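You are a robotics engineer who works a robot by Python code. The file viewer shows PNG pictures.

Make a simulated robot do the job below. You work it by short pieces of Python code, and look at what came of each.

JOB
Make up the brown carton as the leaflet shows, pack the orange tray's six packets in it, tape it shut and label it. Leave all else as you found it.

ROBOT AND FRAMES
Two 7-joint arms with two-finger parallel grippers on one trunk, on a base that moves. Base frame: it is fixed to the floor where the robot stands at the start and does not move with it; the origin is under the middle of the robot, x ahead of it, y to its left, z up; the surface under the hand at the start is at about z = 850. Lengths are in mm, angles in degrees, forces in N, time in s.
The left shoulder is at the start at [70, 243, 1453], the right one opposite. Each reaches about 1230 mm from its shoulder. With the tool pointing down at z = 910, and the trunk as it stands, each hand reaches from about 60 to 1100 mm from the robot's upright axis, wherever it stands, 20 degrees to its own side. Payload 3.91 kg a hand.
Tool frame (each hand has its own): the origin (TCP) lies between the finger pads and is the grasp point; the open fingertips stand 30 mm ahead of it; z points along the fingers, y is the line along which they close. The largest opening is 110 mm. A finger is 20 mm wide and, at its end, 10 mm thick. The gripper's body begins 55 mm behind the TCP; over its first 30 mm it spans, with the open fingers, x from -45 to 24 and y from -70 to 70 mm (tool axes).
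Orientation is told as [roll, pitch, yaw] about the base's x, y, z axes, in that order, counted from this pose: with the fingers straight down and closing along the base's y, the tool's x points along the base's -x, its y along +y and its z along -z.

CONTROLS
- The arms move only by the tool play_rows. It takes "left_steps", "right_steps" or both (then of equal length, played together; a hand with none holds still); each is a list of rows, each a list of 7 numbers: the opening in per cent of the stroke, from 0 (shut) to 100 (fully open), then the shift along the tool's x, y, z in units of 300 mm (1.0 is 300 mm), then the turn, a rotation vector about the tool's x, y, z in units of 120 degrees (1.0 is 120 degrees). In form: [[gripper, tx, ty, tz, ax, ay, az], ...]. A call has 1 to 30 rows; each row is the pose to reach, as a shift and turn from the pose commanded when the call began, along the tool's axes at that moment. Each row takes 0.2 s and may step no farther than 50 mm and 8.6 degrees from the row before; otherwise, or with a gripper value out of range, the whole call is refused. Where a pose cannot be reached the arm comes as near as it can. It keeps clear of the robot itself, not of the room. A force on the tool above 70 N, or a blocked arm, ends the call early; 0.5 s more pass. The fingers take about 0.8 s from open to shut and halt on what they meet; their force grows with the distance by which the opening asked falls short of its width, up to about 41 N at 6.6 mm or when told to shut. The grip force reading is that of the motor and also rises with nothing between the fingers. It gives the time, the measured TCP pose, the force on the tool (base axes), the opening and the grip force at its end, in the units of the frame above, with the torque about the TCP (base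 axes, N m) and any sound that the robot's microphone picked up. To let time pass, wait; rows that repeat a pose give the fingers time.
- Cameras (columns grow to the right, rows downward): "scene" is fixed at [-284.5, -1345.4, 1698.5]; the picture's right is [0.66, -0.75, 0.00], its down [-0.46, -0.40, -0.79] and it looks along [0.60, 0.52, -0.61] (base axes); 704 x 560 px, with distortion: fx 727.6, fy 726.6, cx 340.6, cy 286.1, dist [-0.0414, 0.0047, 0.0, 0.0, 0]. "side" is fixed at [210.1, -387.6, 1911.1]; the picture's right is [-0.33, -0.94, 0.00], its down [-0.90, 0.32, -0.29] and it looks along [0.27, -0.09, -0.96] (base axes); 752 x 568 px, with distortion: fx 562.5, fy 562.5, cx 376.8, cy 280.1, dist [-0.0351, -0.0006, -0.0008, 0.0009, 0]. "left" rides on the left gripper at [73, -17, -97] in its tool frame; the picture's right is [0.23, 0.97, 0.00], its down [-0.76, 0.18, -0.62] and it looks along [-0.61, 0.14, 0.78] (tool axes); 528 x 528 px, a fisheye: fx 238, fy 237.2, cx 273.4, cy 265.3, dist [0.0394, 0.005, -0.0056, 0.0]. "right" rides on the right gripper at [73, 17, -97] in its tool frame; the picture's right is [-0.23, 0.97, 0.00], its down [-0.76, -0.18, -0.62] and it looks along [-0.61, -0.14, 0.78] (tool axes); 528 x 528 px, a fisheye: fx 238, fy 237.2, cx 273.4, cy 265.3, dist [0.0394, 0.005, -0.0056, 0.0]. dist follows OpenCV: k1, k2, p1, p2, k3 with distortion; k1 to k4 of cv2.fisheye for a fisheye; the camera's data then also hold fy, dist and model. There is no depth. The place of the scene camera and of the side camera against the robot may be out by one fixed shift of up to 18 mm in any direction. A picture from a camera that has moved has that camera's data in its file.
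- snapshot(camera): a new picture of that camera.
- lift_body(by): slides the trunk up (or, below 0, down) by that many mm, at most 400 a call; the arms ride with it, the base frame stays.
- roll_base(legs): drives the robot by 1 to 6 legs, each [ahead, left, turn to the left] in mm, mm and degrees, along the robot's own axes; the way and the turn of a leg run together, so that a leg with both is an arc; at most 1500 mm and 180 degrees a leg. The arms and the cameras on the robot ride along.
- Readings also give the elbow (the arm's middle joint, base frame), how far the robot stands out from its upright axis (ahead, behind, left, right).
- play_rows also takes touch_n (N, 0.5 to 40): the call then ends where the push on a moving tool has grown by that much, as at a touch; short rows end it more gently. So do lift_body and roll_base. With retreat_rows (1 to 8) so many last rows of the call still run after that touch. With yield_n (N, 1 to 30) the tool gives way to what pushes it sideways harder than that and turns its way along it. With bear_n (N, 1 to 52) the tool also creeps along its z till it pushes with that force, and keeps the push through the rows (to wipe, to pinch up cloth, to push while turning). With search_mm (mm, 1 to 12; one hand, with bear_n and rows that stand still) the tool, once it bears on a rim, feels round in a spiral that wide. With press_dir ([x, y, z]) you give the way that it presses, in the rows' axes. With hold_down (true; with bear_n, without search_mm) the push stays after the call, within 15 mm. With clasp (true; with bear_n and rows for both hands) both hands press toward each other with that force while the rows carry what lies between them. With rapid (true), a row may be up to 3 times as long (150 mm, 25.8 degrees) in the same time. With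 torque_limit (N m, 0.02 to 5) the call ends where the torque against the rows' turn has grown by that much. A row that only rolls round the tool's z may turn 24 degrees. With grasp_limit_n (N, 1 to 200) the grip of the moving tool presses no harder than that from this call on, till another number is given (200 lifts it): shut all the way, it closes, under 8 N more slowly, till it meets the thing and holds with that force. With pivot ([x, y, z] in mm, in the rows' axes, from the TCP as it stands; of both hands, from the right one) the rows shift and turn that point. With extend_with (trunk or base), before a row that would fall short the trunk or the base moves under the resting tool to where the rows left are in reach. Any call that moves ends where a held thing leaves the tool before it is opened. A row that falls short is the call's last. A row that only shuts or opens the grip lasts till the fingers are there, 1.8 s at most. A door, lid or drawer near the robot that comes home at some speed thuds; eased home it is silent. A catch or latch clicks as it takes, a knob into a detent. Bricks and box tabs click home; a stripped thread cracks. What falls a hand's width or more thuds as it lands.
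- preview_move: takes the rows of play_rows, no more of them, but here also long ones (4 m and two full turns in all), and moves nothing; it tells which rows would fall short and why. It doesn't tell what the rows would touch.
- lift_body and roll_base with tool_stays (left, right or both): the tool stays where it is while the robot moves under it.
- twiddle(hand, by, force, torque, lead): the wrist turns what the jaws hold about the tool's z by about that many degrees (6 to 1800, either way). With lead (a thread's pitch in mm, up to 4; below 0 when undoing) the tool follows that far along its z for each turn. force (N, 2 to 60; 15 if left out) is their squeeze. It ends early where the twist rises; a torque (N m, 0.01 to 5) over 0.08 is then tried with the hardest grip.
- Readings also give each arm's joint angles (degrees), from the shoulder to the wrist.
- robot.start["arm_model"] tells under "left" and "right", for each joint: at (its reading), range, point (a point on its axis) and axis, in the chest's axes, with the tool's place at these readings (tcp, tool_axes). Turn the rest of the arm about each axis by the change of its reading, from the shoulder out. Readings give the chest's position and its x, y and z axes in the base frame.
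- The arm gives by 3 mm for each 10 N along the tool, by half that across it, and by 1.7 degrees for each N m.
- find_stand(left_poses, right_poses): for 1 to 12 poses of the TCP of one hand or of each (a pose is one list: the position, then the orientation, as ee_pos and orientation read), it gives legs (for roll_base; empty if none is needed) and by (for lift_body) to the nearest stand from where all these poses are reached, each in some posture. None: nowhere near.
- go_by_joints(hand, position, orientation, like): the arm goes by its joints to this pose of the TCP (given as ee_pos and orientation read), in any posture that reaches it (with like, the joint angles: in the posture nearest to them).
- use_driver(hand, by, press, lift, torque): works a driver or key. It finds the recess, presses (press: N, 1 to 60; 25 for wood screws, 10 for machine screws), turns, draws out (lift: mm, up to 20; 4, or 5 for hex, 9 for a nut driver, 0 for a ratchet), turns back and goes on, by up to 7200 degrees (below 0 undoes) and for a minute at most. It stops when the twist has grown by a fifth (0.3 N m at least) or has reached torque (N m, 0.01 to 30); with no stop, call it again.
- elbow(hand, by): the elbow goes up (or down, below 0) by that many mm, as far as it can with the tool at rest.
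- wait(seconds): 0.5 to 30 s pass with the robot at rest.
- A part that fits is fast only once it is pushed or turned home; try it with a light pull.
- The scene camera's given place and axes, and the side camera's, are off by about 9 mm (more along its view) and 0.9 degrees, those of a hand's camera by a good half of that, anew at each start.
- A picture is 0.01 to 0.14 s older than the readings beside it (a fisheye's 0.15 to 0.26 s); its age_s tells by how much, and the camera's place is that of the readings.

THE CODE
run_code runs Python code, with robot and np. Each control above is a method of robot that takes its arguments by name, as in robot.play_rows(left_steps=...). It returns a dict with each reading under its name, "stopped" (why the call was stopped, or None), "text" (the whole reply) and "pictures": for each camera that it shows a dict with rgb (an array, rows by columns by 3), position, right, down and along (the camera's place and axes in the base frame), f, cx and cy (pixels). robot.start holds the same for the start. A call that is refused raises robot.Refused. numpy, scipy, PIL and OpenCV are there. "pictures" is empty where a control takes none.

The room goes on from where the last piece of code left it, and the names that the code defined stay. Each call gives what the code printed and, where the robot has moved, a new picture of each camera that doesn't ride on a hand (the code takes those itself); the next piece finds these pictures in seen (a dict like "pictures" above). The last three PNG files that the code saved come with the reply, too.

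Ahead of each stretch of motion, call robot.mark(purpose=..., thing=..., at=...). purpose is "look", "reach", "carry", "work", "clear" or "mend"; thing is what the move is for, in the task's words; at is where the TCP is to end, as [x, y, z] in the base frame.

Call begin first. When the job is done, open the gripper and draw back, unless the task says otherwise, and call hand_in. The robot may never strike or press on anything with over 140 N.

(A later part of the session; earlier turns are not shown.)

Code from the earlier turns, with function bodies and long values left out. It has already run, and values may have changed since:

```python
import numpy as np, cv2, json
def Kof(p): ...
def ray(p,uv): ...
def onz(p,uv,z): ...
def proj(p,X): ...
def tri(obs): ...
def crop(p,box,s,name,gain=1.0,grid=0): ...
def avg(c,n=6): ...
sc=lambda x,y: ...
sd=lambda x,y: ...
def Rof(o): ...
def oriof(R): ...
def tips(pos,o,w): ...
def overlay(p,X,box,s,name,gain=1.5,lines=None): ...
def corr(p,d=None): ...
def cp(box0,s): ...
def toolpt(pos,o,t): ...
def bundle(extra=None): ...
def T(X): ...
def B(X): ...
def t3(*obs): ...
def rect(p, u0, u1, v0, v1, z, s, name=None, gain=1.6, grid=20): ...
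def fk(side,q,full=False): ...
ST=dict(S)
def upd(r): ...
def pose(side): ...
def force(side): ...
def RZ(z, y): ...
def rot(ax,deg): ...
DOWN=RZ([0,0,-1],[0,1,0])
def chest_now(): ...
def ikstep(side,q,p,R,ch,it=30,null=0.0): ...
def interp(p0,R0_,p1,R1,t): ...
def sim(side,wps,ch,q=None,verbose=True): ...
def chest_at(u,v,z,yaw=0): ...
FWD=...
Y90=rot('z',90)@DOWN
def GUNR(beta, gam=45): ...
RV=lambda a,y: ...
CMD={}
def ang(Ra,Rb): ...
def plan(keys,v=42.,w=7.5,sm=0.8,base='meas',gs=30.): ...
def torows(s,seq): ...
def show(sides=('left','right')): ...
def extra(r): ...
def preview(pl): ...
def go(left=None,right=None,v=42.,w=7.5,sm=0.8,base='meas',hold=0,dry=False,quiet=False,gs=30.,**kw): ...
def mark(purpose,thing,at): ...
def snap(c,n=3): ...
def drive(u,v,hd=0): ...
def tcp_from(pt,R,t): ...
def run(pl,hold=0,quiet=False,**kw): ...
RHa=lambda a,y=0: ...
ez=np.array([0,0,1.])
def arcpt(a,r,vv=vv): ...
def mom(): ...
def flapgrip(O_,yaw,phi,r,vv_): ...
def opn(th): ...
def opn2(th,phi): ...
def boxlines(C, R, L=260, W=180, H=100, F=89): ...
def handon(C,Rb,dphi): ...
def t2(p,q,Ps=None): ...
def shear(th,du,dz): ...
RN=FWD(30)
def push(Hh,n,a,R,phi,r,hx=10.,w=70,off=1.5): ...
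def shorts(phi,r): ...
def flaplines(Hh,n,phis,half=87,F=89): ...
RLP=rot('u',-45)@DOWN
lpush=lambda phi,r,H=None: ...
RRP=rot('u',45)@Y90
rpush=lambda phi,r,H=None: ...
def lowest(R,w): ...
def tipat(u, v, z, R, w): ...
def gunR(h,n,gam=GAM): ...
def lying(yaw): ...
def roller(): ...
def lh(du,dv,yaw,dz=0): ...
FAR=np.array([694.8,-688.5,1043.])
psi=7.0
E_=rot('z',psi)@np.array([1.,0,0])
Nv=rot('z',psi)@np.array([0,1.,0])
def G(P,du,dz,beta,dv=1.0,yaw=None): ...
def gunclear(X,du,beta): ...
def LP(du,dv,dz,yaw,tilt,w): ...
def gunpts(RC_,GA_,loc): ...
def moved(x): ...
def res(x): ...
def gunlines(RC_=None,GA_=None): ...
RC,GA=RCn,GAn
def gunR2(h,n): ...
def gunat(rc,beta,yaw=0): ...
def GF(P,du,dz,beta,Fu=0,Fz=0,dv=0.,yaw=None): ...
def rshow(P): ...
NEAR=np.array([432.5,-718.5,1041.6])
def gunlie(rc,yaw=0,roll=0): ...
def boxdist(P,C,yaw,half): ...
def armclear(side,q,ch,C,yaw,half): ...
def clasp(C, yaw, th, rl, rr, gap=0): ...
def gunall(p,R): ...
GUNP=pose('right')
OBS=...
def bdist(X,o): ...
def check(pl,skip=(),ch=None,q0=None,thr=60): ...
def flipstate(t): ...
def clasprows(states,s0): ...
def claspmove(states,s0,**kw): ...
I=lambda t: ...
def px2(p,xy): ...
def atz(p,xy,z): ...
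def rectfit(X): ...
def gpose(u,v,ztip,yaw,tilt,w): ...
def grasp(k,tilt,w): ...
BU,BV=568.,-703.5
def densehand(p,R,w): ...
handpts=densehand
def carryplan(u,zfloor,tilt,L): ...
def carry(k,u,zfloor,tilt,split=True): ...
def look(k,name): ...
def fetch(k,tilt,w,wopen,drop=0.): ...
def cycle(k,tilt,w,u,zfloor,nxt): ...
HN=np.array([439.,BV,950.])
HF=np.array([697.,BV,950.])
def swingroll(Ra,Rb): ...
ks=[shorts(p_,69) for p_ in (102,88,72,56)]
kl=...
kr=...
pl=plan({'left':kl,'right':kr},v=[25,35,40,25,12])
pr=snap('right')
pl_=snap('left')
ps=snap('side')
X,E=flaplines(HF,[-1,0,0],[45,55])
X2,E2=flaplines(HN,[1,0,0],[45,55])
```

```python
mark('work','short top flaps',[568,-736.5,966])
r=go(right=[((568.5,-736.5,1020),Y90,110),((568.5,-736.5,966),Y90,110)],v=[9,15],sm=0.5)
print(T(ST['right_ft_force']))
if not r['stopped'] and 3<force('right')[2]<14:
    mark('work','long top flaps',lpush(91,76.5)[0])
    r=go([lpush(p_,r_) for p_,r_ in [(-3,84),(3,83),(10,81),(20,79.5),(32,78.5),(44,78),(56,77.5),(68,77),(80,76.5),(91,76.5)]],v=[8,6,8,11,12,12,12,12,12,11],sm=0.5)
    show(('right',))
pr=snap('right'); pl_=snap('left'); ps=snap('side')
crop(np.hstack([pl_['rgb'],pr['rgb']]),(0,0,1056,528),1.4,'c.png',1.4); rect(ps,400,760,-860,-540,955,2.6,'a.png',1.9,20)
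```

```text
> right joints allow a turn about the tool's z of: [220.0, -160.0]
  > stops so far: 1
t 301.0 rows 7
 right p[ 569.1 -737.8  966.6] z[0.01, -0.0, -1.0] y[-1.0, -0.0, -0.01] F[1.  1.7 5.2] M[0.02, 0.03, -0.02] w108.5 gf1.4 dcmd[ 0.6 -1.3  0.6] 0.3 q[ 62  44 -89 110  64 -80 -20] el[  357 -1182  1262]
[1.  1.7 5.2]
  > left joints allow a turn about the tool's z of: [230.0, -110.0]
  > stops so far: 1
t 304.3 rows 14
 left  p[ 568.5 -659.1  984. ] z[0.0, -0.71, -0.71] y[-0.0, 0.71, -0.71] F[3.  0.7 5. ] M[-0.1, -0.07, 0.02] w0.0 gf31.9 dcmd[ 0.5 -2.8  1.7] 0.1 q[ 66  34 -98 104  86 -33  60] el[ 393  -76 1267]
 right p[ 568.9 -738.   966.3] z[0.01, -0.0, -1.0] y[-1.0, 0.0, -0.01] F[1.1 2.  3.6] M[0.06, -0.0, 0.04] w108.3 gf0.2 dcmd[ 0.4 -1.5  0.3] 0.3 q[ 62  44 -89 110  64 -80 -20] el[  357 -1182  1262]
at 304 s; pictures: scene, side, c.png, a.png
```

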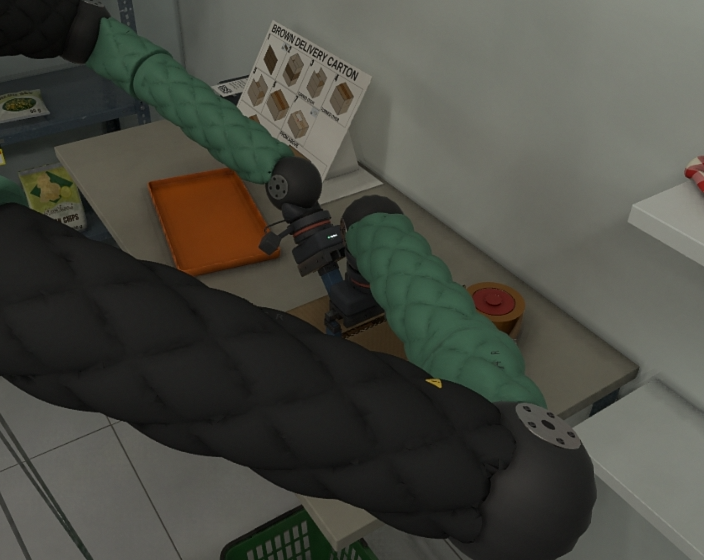

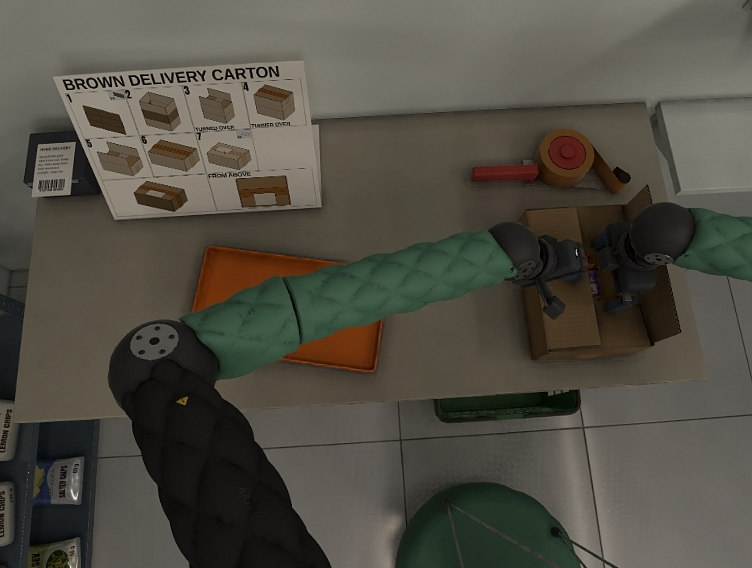

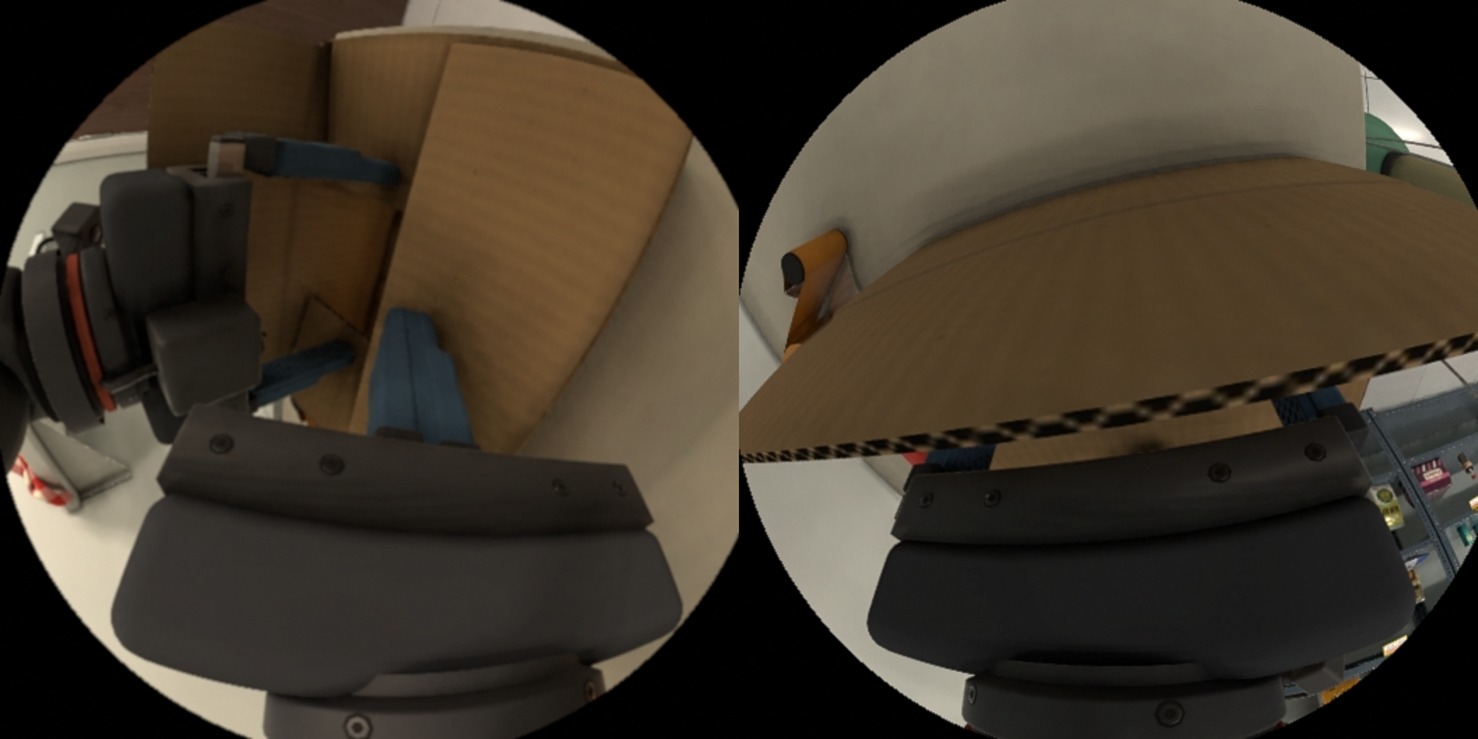

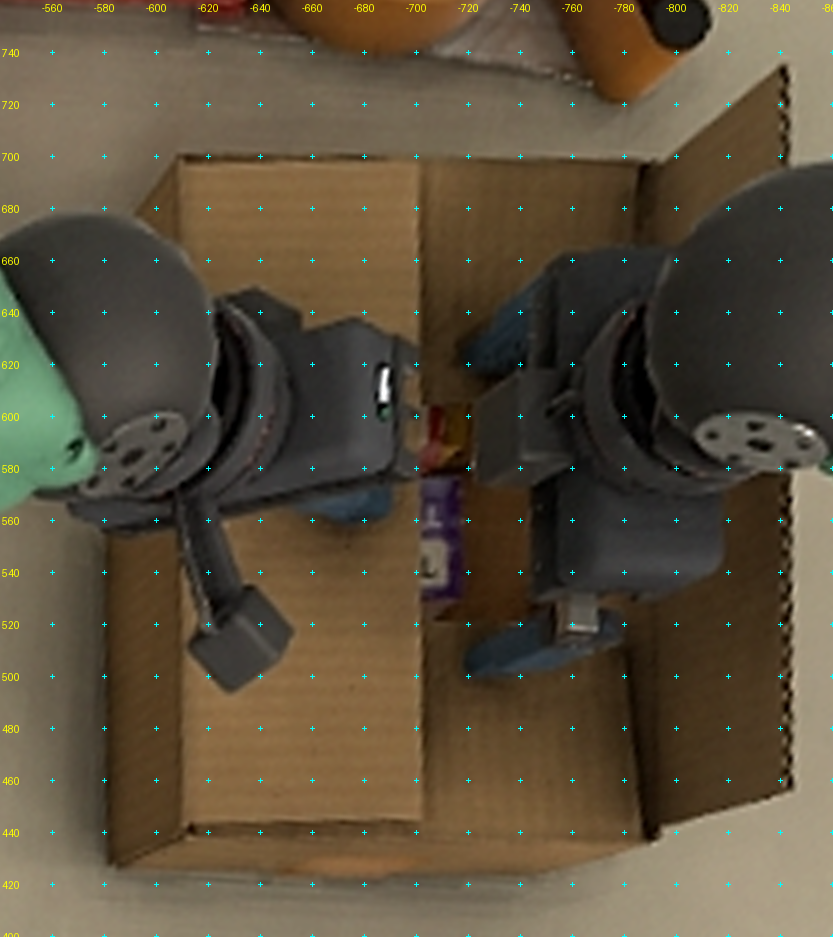

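```python
HR=np.array([636.,-792.,953.5])
rpush=lambda phi,r: push(HR,[0,1,0],45,RRP,phi,r,w=20)
def lroll(tu,tf,w,dz):
    R=rot('u',-tu)@FWD(tf); return (np.array([558.5,-673.2,955.5+dz])-R@np.array([10,w/2+10,30]),R,w)
pL=pose('left')[0]
kl=[(pL+[0,0,-3.5],RLP,0),None,None,None]
kr=[((570,-738,1035),Y90,95),((590,-765,1100),rot('u',12)@Y90,60),((622,-850,1098),rot('u',38)@Y90,25),rpush(-10,82)]
pl=plan({'left':kl,'right':kr},v=[22,38,40,22])
OBS2=dict(OBS); OBS['wL']=(np.array([BU,BV+90.5,902.]),0,np.array([131,2,52.])); OBS['wN']=(np.array([BU-131,BV,902.]),0,np.array([2,92,52.])); OBS['wF']=(np.array([BU+131,BV,902.]),0,np.array([2,92,52.]))
b=check(pl,skip=('tray',),thr=90); print([int(bdist(handpts(*q),OBS['wR']).min()) for q in pl['right']])
from scipy.spatial import cKDTree
def boxpts(lo,hi,st=8):
    g=[np.linspace(a,b_,max(2,int((b_-a)/st)+1)) for a,b_ in zip(lo,hi)]; return np.stack(np.meshgrid(*g,indexing='ij'),-1).reshape(-1,3)
def cloud(p,R,w):
    X=np.r_[boxpts((-24,-72,-130),(24,72,-55)),boxpts((-45,-25,-125),(-24,25,-55)),boxpts((-10,w/2,-55),(10,w/2+13,30),5),boxpts((-10,-w/2-13,-55),(10,-w/2,30),5),boxpts((-45,-45,-235),(45,45,-130),10),boxpts((55,-35,-115),(92,35,-80))]
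    return p+X@R.T
def handgap(a,b_): return cKDTree(cloud(*a)).query(cloud(*b_))[0].min()
LW=[lroll(45,0,0,-6),lroll(36,14,6,-6),lroll(22,26,20,-6),lroll(10,30,34,-6),lroll(0,30,34,-7)]
print([round(handgap(a,rpush(93,75))) for a in LW],[round(handgap(LW[0],rpush(p_,78))) for p_ in(0,30,60,90)])
```

```text
left rows 14 ikerr 0 q [ 66  33 -98 103  88 -33  58] elbow [ 394.  -79. 1261.] {'wL/hand': (35, 6)}
right rows 14 ikerr 0 q [ 52  58 -70 101 109 -54 -64] elbow [  250. -1275.  1275.] {'shelfU/arm': (78, 12), 'shelfU/hand': (71, 13), 'wR/arm': (83, 0), 'wR/hand': (10, 0), 'wN/hand': (62, 0), 'wF/hand': (60, 0)}
arm-arm 23 0
[10, 23, 34, 42, 36, 28, 26, 25, 32, 38, 31, 18, 12, 11]
[48, 46, 40, 33, 19] [128, 92, 61, 46]
at 304 s; pictures: none, as the robot has not moved
```

```python
mark('reach','long top flaps',rpush(-10,82)[0])
r=run(pl,quiet=True); extra(r); show()
if not r['stopped'] and force('left')[2]>7:
    mark('work','long top flaps',rpush(92,76)[0])
    r=go(right=[rpush(p_,r_) for p_,r_ in [(-3,83),(5,82),(18,80.5),(32,79),(44,78),(56,77.5),(68,77),(80,76.5),(93,76.5)]],v=[8,8,11,12,12,12,12,12,11],sm=0.5); show(('left',))
pr=snap('right'); pl_=snap('left'); ps=snap('side')
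crop(np.hstack([pl_['rgb'],pr['rgb']]),(0,0,1056,528),1.4,'c.png',1.4); rect(ps,400,760,-860,-540,955,2.6,'a.png',1.9,20)
```

```text
> left joints allow a turn about the tool's z of: [230.0, -110.0]
  > right joints allow a turn about the tool's z of: [240.0, -110.0]
  > stops so far: 1
 left  p[ 568.7 -659.1  979.8] z[-0.0, -0.71, -0.71] y[0.0, 0.71, -0.71] F[ 1.6  2.9 10.7] M[-0.08, -0.04, 0.01] w0.0 gf31.7 dcmd[ 0.2  0.1 -0.7] 0.2 q[ 66  34 -98 104  86 -33  60] el[ 390  -75 1268]
 right p[ 634.3 -834.9 1046.8] z[-0.0, 0.7, -0.71] y[-1.0, -0.0, 0.0] F[-0.1 -0.1 -0.5] M[-0.02, 0.01, 0.01] w20.4 gf0.1 dcmd[-1.7  1.1 -1.3] 0.3 q[ 52  58 -69 103 107 -54 -62] el[  245 -1281  1273]
  > right joints allow a turn about the tool's z of: [270.0, -110.0]
  > stops so far: 1
t 310.4 rows 13
 right p[ 637.4 -749.5  984.6] z[0.0, 0.72, -0.7] y[-1.0, -0.0, -0.0] F[1.5 2.5 4.8] M[0.17, -0.01, -0.08] w20.0 gf0.1 dcmd[1.4 0.1 4.3] 0.8 q[ 50  50 -73 100 101 -49 -58] el[  283 -1236  1228]
 left  p[ 568.7 -659.1  979.8] z[-0.0, -0.71, -0.71] y[0.0, 0.71, -0.71] F[ 1.4  2.6 11. ] M[-0.1, -0.06, 0.04] w0.0 gf31.8 dcmd[ 0.2  0.1 -0.7] 0.1 q[ 66  34 -98 104  86 -33  60] el[ 390  -75 1268]
at 310 s; pictures: scene, side, c.png, a.png
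```

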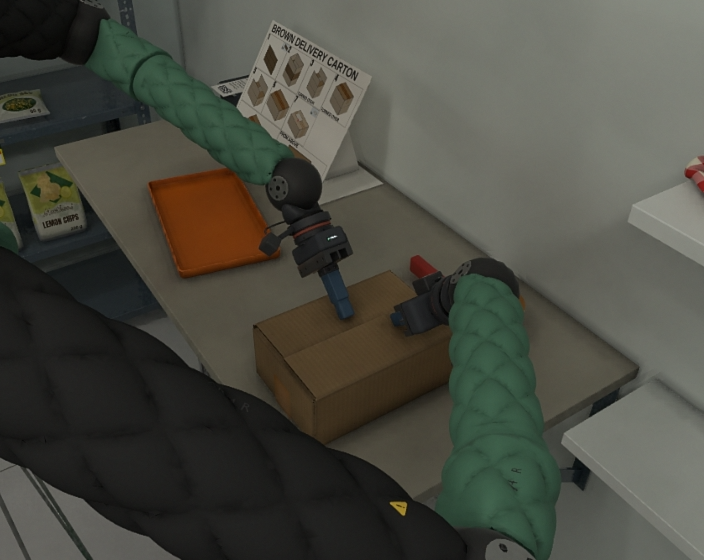

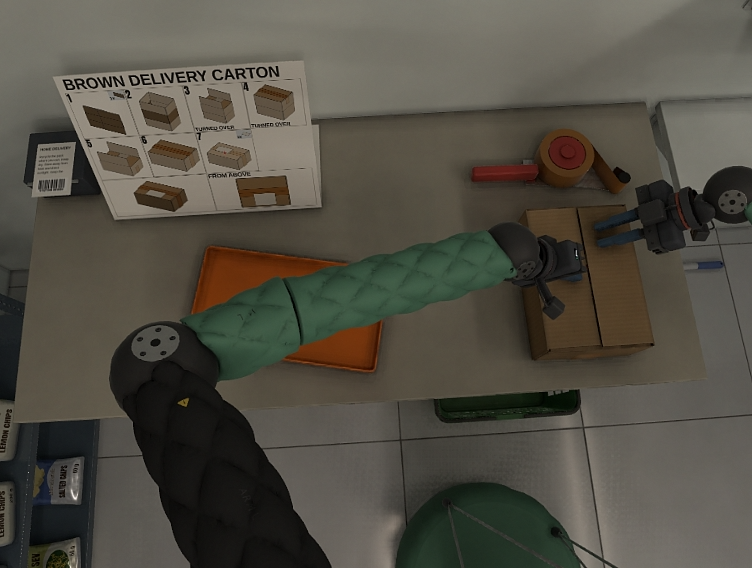

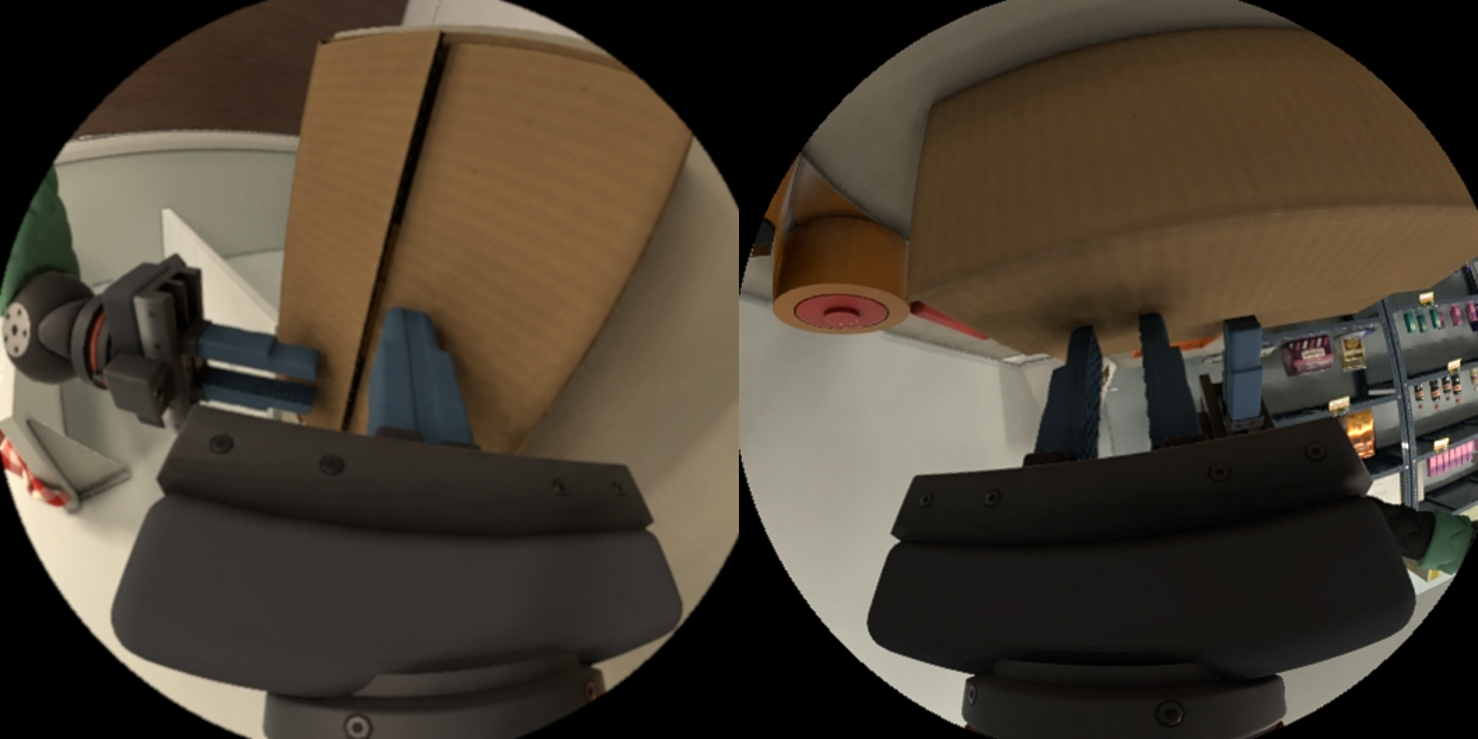

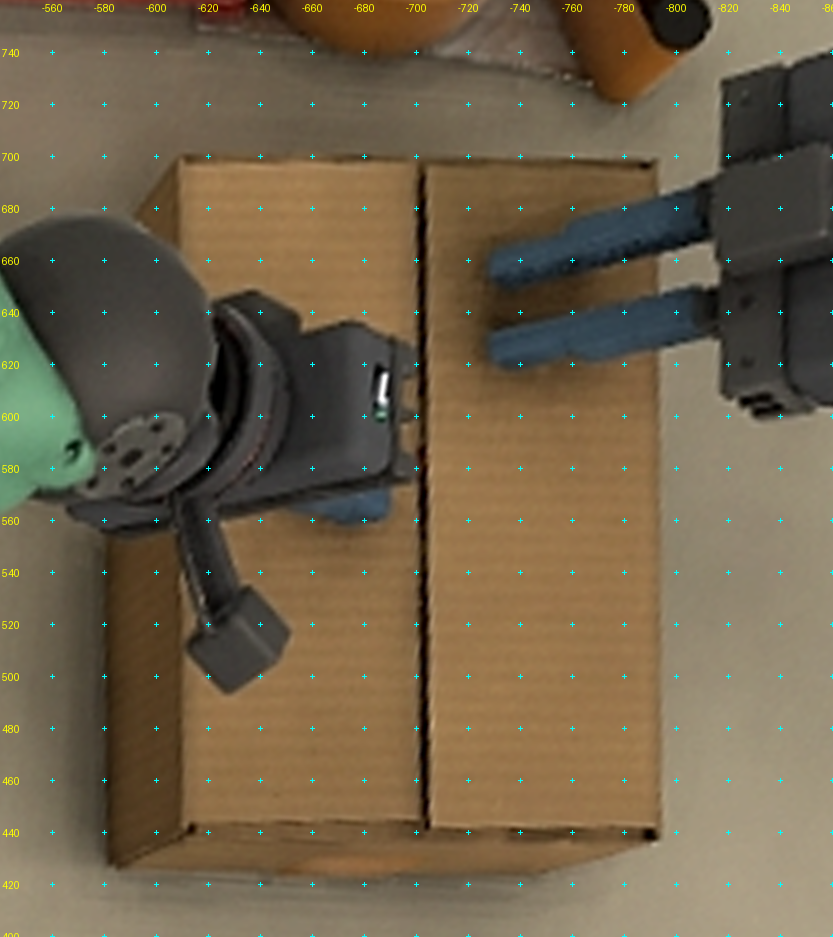

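```python
ps=snap('side',6); pc=snap('scene',6)
rect(ps,740,920,-880,-500,903,3.0,'a.png',1.7,20); rect(ps,740,920,-880,-500,895,3.0,'b.png',1.7,20)
pg,Rg=GUNP; print(pg+Rg@RC,(Rg@GA).round(3))
def gunat_world(rc,yaw):
    h,n=lying(yaw); A=np.stack([np.cross(n,h),h,n],1); L=[];E=[]
    for c,r_ in(((0,0),12.5),((105,58),54),((105,58),38)):
        k=len(L); L+=[(25,c[0]+r_*np.cos(t),c[1]+r_*np.sin(t)) for t in np.linspace(0,2*np.pi,12,endpoint=False)]; E+=[(k+i,k+(i+1)%12) for i in range(12)]
    return B(np.array(rc)+np.array(L)@A.T),E
X,E=gunat_world([777,-829.6,878],0); overlay(ps,X,(460,115,650,205),6,'c.png',1.6,E)
```

```text
[ 782.5 -828.8  878.7] [[ 0. -0.  1.]
 [ 0.  1.  0.]
 [ 1. -0. -0.]]
at 310 s; pictures: a.png, b.png, c.png
```

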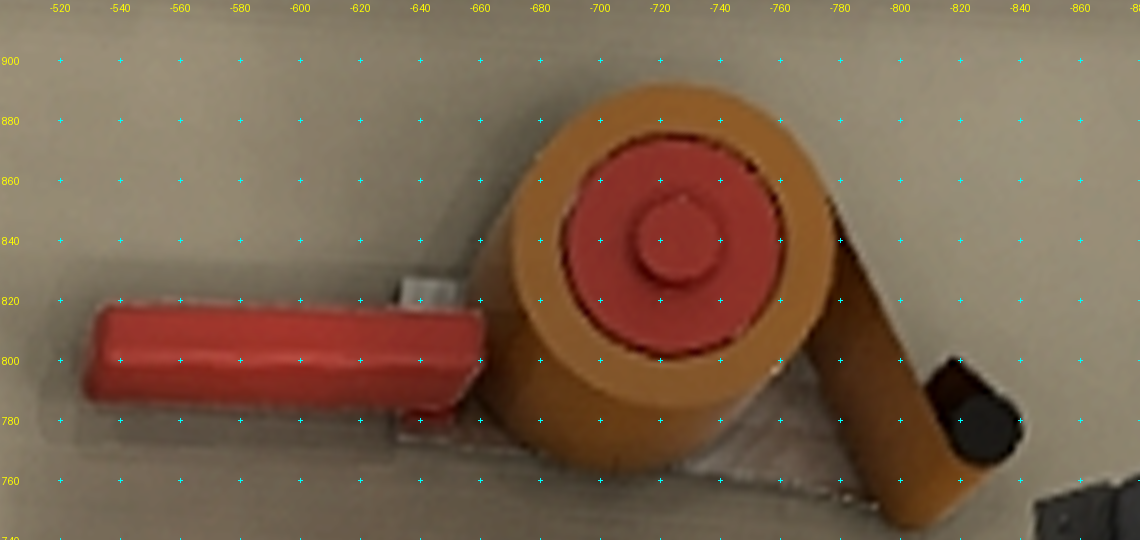

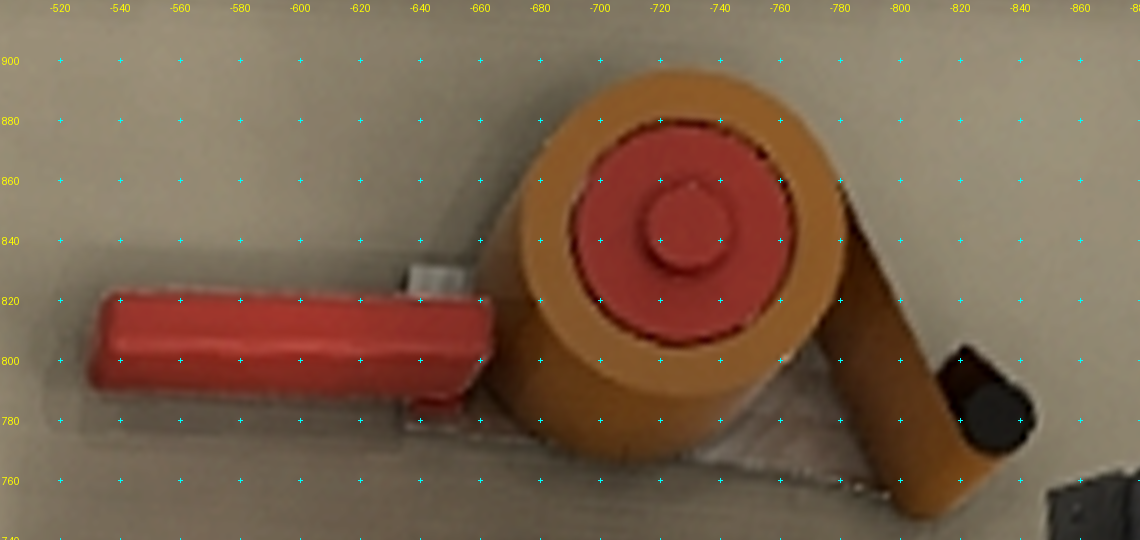

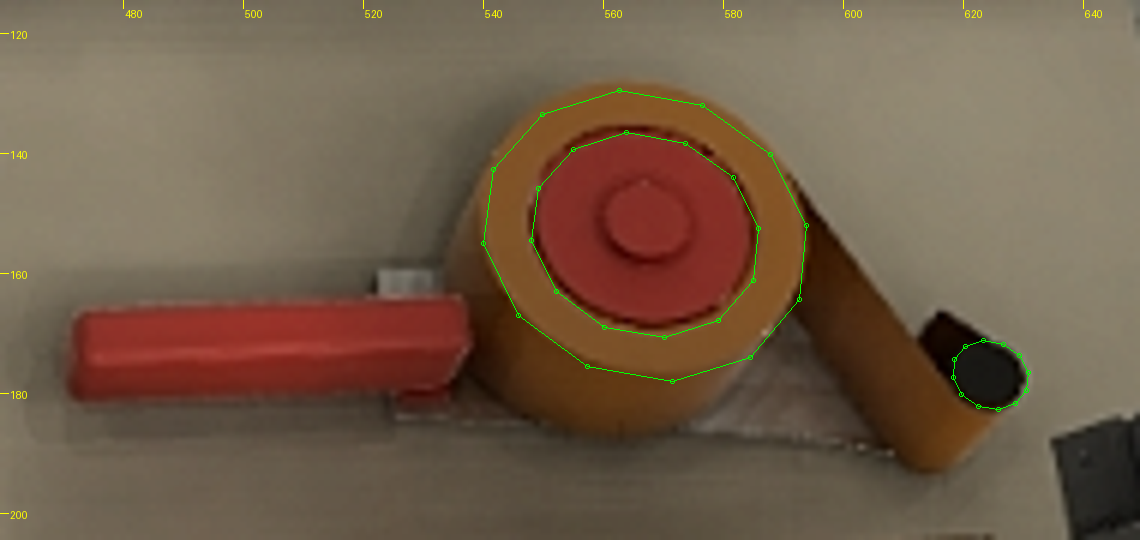

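```python
CMD['left']=(np.array([568.6,-659.3,975.4]),RLP)
def lroll(tu,tf,w,z):
    R=rot('u',-tu)@FWD(tf); return (np.array([558.6,-673.5,z])-R@np.array([10,w/2+10,30]),R,w)
print(lroll(45,0,0,947.1)[0])
LW=[lroll(36,14,6,947),lroll(22,26,20,947),lroll(10,30,34,947),lroll(0,30,34,946.5)]
GY=-1.3; hg,ng=lying(GY); RGn=gunR(hg,ng); pGn=np.array([812.6,-622.,885.5])
pR,RR_=CMD['right'][:2]
kr=[(pR+[0,0,-2.5],RRP,20),None,None,None,(pR+[6,-8,30],RRP,24),(np.array([705,-745,1045.]),rot('u',22)@Y90,45),(np.array([795,-640,1015.]),rot('u',-15)@Y90,56),(pGn-RGn[:,2]*65,RGn,56)]
kl=LW+[None]*4
pl=plan({'left':kl,'right':kr},v=[16,16,16,10,18,40,42,34],w=6.5,sm=0.6,base='cmd',gs=10)
OBS['wR']=(np.array([BU,BV-90.5,902.]),0,np.array([131,2,52.])); OBS['top']=(np.array([569.5,-702.5,950.]),0,np.array([131,92,3.]))
b=check(pl,skip=('tray',),thr=70); print(min(round(handgap(a,b_)) for a,b_ in zip(pl['left'],pl['right']))); preview(pl)
```

```text
[ 568.6 -659.4  975.4]
left rows 25 ikerr 0 q [  71   17 -106  108   35  -81  101] elbow [ 462. -218. 1274.] {'wL/hand': (32, 0), 'wR/hand': (62, 24), 'wN/hand': (48, 24), 'top/hand': (-2, 2)}
right rows 25 ikerr 0 q [  72    7 -100   55   68  -91  -34] elbow [ 497. -860. 1289.] {'table/hand': (62, 24), 'gun/hand': (0, 24), 'wL/hand': (64, 21), 'wR/hand': (37, 4), 'wF/hand': (38, 12), 'top/hand': (-2, 2)}
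arm-arm 21 9
19
preview 25 rows: every row is in reach
at 310 s; pictures: scene, side
```

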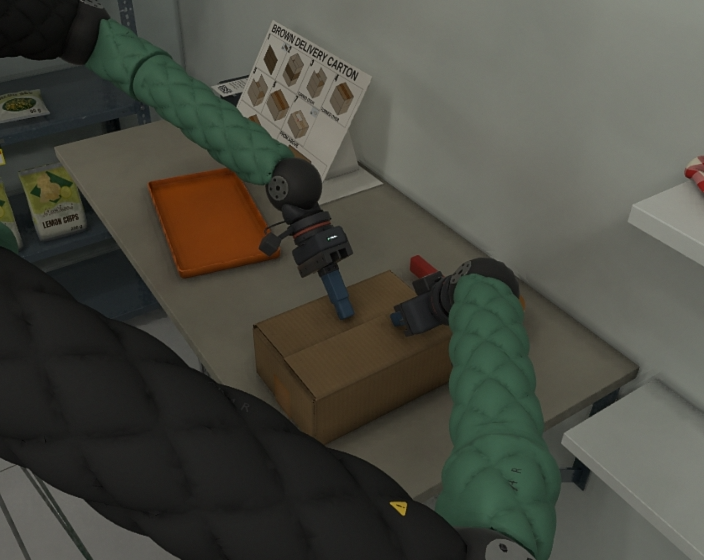

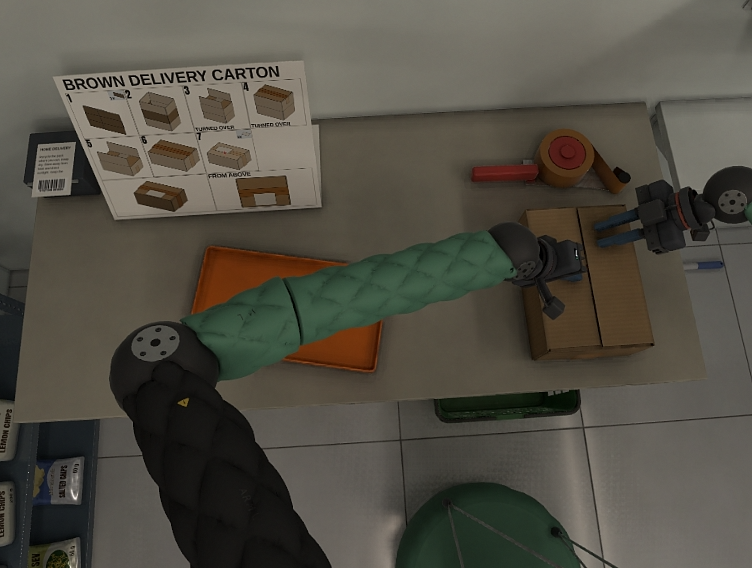

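```python
mark('work','long top flaps',LW[-1][0])
r=go(left=LW,right=kr[:4],v=[16,16,16,10],w=6.5,sm=0.6,base='cmd',gs=10)
pl_=snap('left'); crop(pl_,(0,0,528,400),1.8,'b.png',1.4)
fl=force('left')
if not r['stopped'] and 9<fl[2]<28 and abs(ST['left_moment'][0])<0.6:
    mark('reach','tape gun',pGn)
    r=go(right=kr[4:],v=[18,40,42,34],w=7,base='cmd'); show(('left',))
    pr=snap('right',3); rect(pr,740,920,-880,-500,895,3.0,'a.png',1.4,20)
    ps=snap('side'); rect(ps,400,760,-860,-540,954,2.6,'c.png',1.9,20)
```

```text
> left joints allow a turn about the tool's z of: [310.0, -140.0]
  > right joints allow a turn about the tool's z of: [270.0, -110.0]
  > stops so far: 1
t 312.9 rows 11
 left  p[ 551.5 -698.9  984.8] z[0.5, 0.02, -0.86] y[-0.01, 1.0, 0.02] F[ 1.8  6.8 14.5] M[0.07, -0.11, -0.01] w34.0 gf0.0 dcmd[-0.7  1.6  7.3] 1.0 q[  70   18 -104  110   34  -83  100] el[ 458 -213 1271]
 right p[ 638.7 -750.4  981.1] z[0.0, 0.72, -0.7] y[-1.0, -0.0, -0.0] F[ 0.4 -0.1 10.2] M[0.16, 0.01, 0.03] w19.9 gf0.0 dcmd[ 2.7 -0.8  3.3] 0.8 q[ 50  50 -73  99 101 -49 -59] el[  284 -1233  1227]
  > right joints allow a turn about the tool's z of: [220.0, -140.0]
  > stops so far: 1
t 317.3 rows 16
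 right p[ 816.9 -596.6  944.6] z[-0.01, -0.42, -0.91] y[-1.0, 0.03, 0.0] F[-0.2 -0.3  0.5] M[-0.04, -0.02, 0.01] w56.0 gf0.2 dcmd[ 3.7 -2.   0.2] 0.2 q[ 73   8 -99  57  66 -92 -33] el[ 495 -874 1291]
 left  p[ 551.5 -698.9  984.7] z[0.5, 0.0, -0.86] y[-0.01, 1.0, 0.0] F[ 1.4  1.6 13.6] M[-0.01, -0.13, 0.07] w34.0 gf0.1 dcmd[-0.7  1.6  7.2] 0.4 q[  70   18 -104  110   34  -83  101] el[ 458 -215 1272]
at 317 s; pictures: scene, side, b.png, a.png, c.png
```

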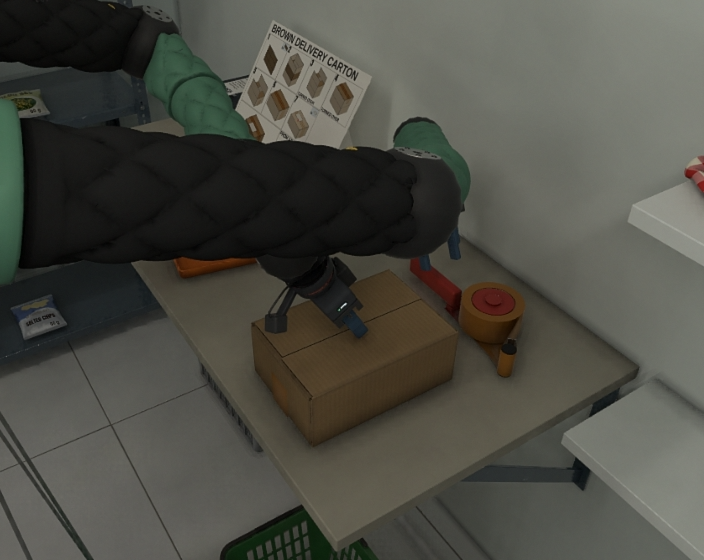

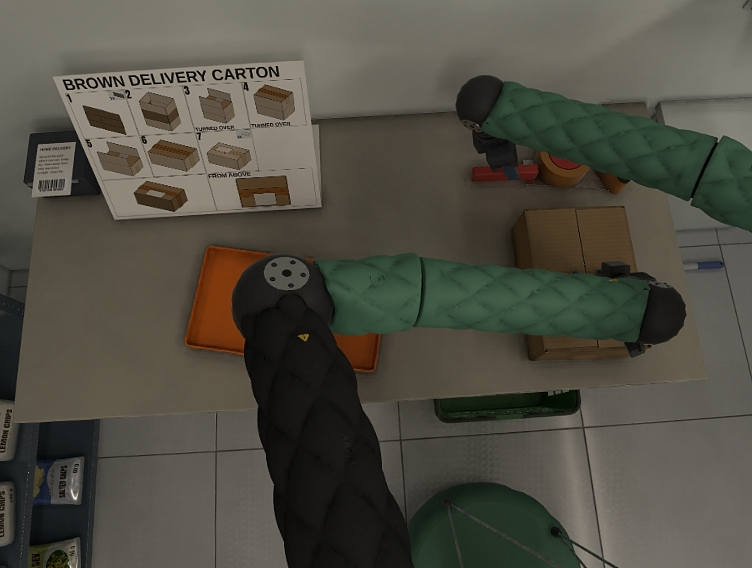

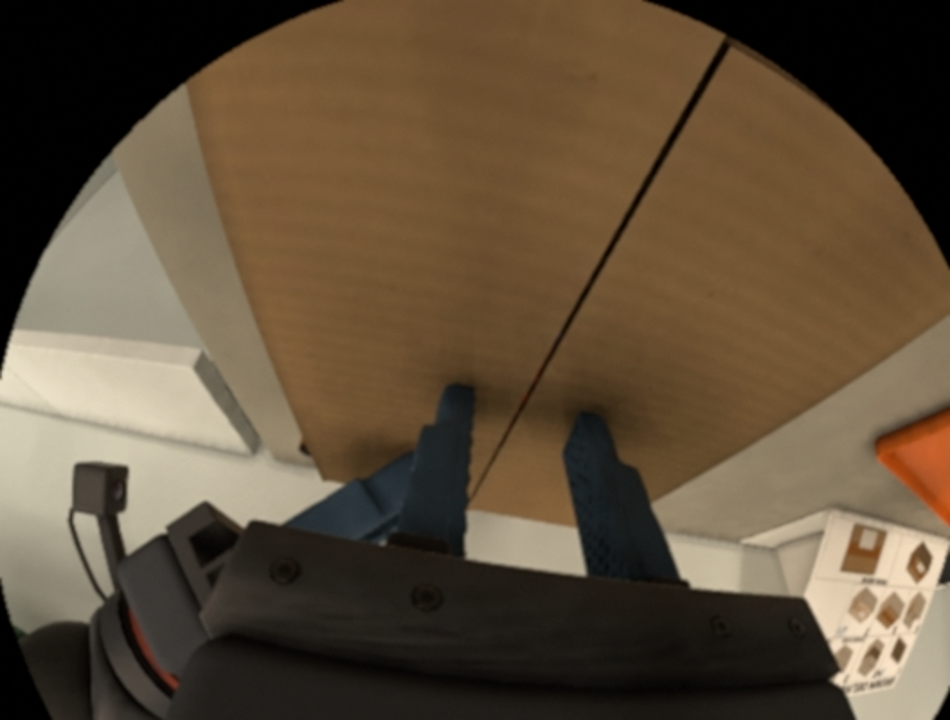

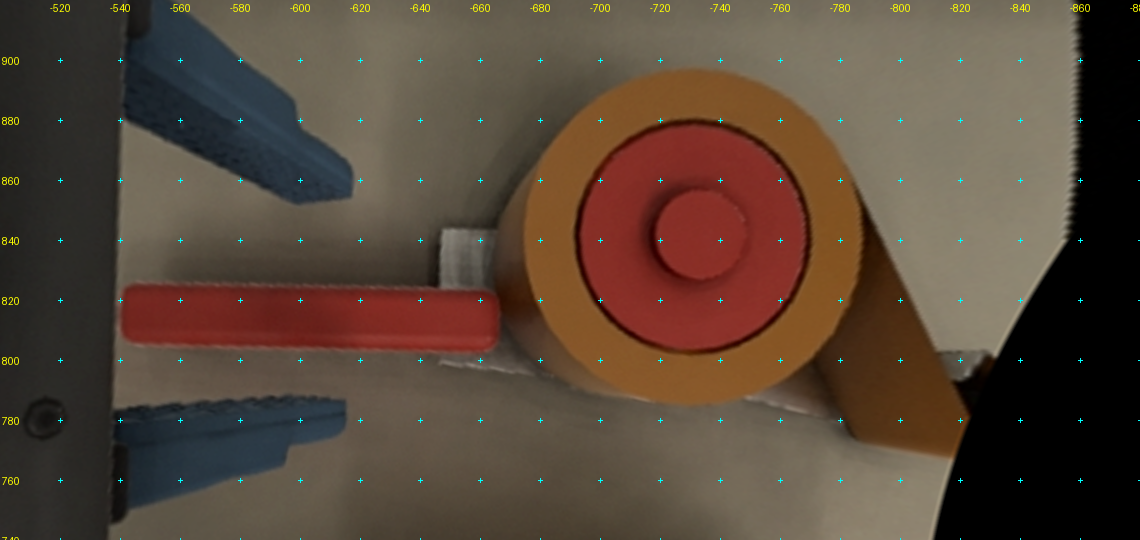

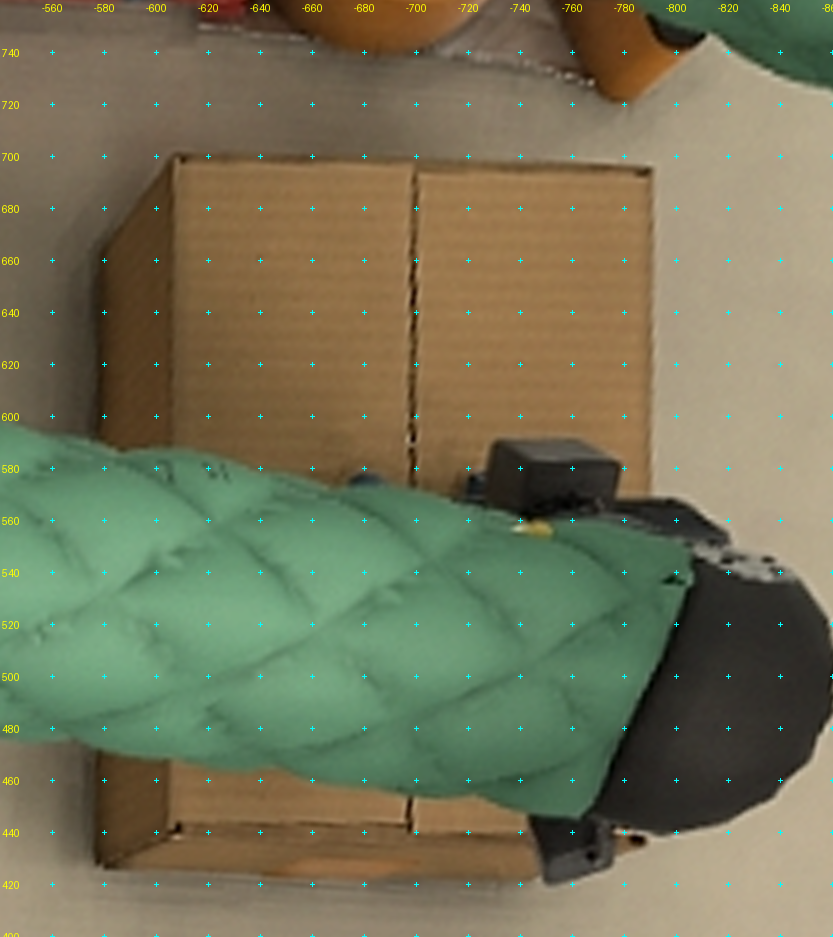

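```python
RCold,GAold=RC.copy(),GA.copy()
def setgrip(p,R,rc,yaw):
    global RC,GA
    h,n=lying(yaw); RC=R.T@(np.array(rc,float)-p); GA=R.T@np.stack([np.cross(n,h),h,n],1)
pGn=np.array([813.8,-622.5,885.5]); GRC=np.array([778.3,-829.8,878.])
setgrip(pGn,RGn,GRC,GY); print(RC)
def setbox(far,near,z):
    global FAR,NEAR,E_,Nv,psi
    FAR=np.r_[far,z]; NEAR=np.r_[near,z]; E_=(FAR-NEAR)/np.linalg.norm(FAR-NEAR); Nv=np.cross(ez,E_); psi=np.degrees(np.arctan2(E_[1],E_[0]))
def lie2up(t,rc,beta=105):
    Rup=gunat((0,0,0),beta,psi)[1]; R=interp(pGn,RGn,pGn,Rup,t)[1]; return (np.array(rc,float)-R@RC,R,0)
for dv in (0,40,60):
    setbox([698.5,-699.5+dv],[438.5,-697.5+dv],953.5); print('--- box moved left by',dv)
    W=[(pGn,RGn,0),(pGn+[0,0,45],RGn,0),lie2up(0.35,(770,-800+dv/2,935)),lie2up(0.75,(752,-735+dv,930)),GF(FAR,32,-44,105),GF(FAR,8,-49,105),GF(FAR,8,0,105),GF(FAR,-20,12,95),GF(FAR,-75,12,82),GF(NEAR,90,12,55),GF(NEAR,10,12,28),GF(NEAR,-12,0,26),GF(NEAR,-12,-52,26),GF(NEAR,-12,-55,50),GF(NEAR,-40,-45,50),GF(NEAR,-40,50,60)]
    pl=plan({'right':W},base='cmd',sm=0.3)
    q=np.array(ST['right_joint angles'],float); ch=chest_now(); out=[]
    for p,R,w in pl['right']:
        q,e,er,pts=ikstep('right',q,p,R,ch,12,0.0); t=np.linspace(0,1,25); fa=pts[3]+(pts[5]-pts[3])*t[:,None]
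        out.append((int(min((bdist(fa,OBS['shelfU'])-(58-14*t)).min(),bdist(handpts(p,R,22),OBS['shelfU']).min())),int(q[3]),int(e)))
    out=np.array(out); print('shelf min',out[:,0].min(),'at row',out[:,0].argmin(),'of',len(out),'j4 max',out[:,1].max(),'err',out[:,2].max()); print(out[:,1])
```

```text
[185.4  30.8  94.7]
--- box moved left by 0
shelf min 3 at row 16 of 39 j4 max 144 err 57
[ 54  52  54  58  62  64  67  68  69  70  71  71  71  70  70  73  76  84  92 100 107 113 119 125 130 135 138 140 142 142 140 137 138 139 140 143 144
 144 144]
--- box moved left by 40
shelf min 33 at row 16 of 39 j4 max 144 err 59
[ 54  52  54  58  61  64  66  67  68  69  70  70  70  70  70  73  76  84  92 100 107 114 120 125 130 135 138 140 142 143 141 137 138 139 140 143 144
 144 144]
--- box moved left by 60
shelf min 47 at row 16 of 39 j4 max 144 err 58
[ 54  52  54  58  61  63  65  67  68  69  69  70  70  70  70  73  76  84  92 100 107 114 120 125 130 135 138 140 142 143 141 137 138 139 140 143 144
 144 144]
at 317 s; pictures: none, as the robot has not moved
```

```python
print(ST['trunk travel left (down, up)'])
mark('reach','tape gun',pGn)
r=go(right=[(pGn,RGn,48)],v=20,quiet=True); show(('right',))
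if not r['stopped'] and np.abs(force('right')).max()<4:
    r=run({'right':[(pGn,RGn,0.)]}); PG1=pose('right')
    if 20<ST['right_grip_width']<24:
        setgrip(PG1[0],PG1[1],GRC,GY); print(RC)
        mark('carry','tape gun',pGn+[0,0,39])
        r=upd(robot.lift_body(by=min(38,ST['trunk travel left (down, up)'][1]-1),tool_stays='left')); extra(r); print(r['stopped'],ST['trunk travel left (down, up)'])
        show()
        ps=snap('side',3); pc=snap('scene',3); X,E=gunlines(); overlay(pc,X,(400,200,620,400),4.5,'b.png',1.6,E)
```

```text
[-904.0, 36.0]
 right p[ 813.6 -618.9  889.2] z[-0.01, -0.42, -0.91] y[-1.0, 0.02, -0.0] F[ 1.  -0.  -0.4] M[-0.01, 0.03, -0.01] w47.6 gf0.1 dcmd[-0.2  3.6  3.7] 0.2 q[  70    8 -100   55   65  -88  -34] el[ 485 -878 1263]
  > left_mean force: [1.6, 1.82, 14.25]
  > right_mean force: [0.36, -0.15, 0.56]
  > right joints allow a turn about the tool's z of: [210.0, -130.0]
  > stops so far: 1
t 320.2 rows 1
 right p[ 813.8 -620.8  889. ] z[-0.01, -0.42, -0.91] y[-1.0, 0.02, -0.0] F[1.6 0.  1.9] M[-0.19, 0.03, 0.07] w21.9 gf41.0 dcmd[-0.   1.7  3.5] 0.1 q[  70    8 -100   54   65  -88  -34] el[ 485 -878 1263]
[185.6  30.9  98.2]
  > stops so far: 1
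None [-939.0, 1.0]
 left  p[ 551.6 -699.   984.7] z[0.5, 0.01, -0.87] y[-0.01, 1.0, 0.0] F[ 0.1  4.4 14. ] M[0.05, -0.04, 0.06] w34.0 gf0.1 dcmd[-0.7  1.5  7.2] 0.4 q[  69   18 -106  108   32  -81  102] el[ 458 -221 1292]
 right p[ 814.  -619.7  923.1] z[-0.01, -0.42, -0.91] y[-1.0, 0.02, -0.0] F[ 0.2 -0.5 -4.5] M[0.38, 0.09, -0.01] w21.9 gf41.2 dcmd[ 0.2  2.8 37.6] 0.4 q[  70    8 -101   55   66  -87  -34] el[ 488 -877 1300]
at 321 s; pictures: scene, side, b.png
```

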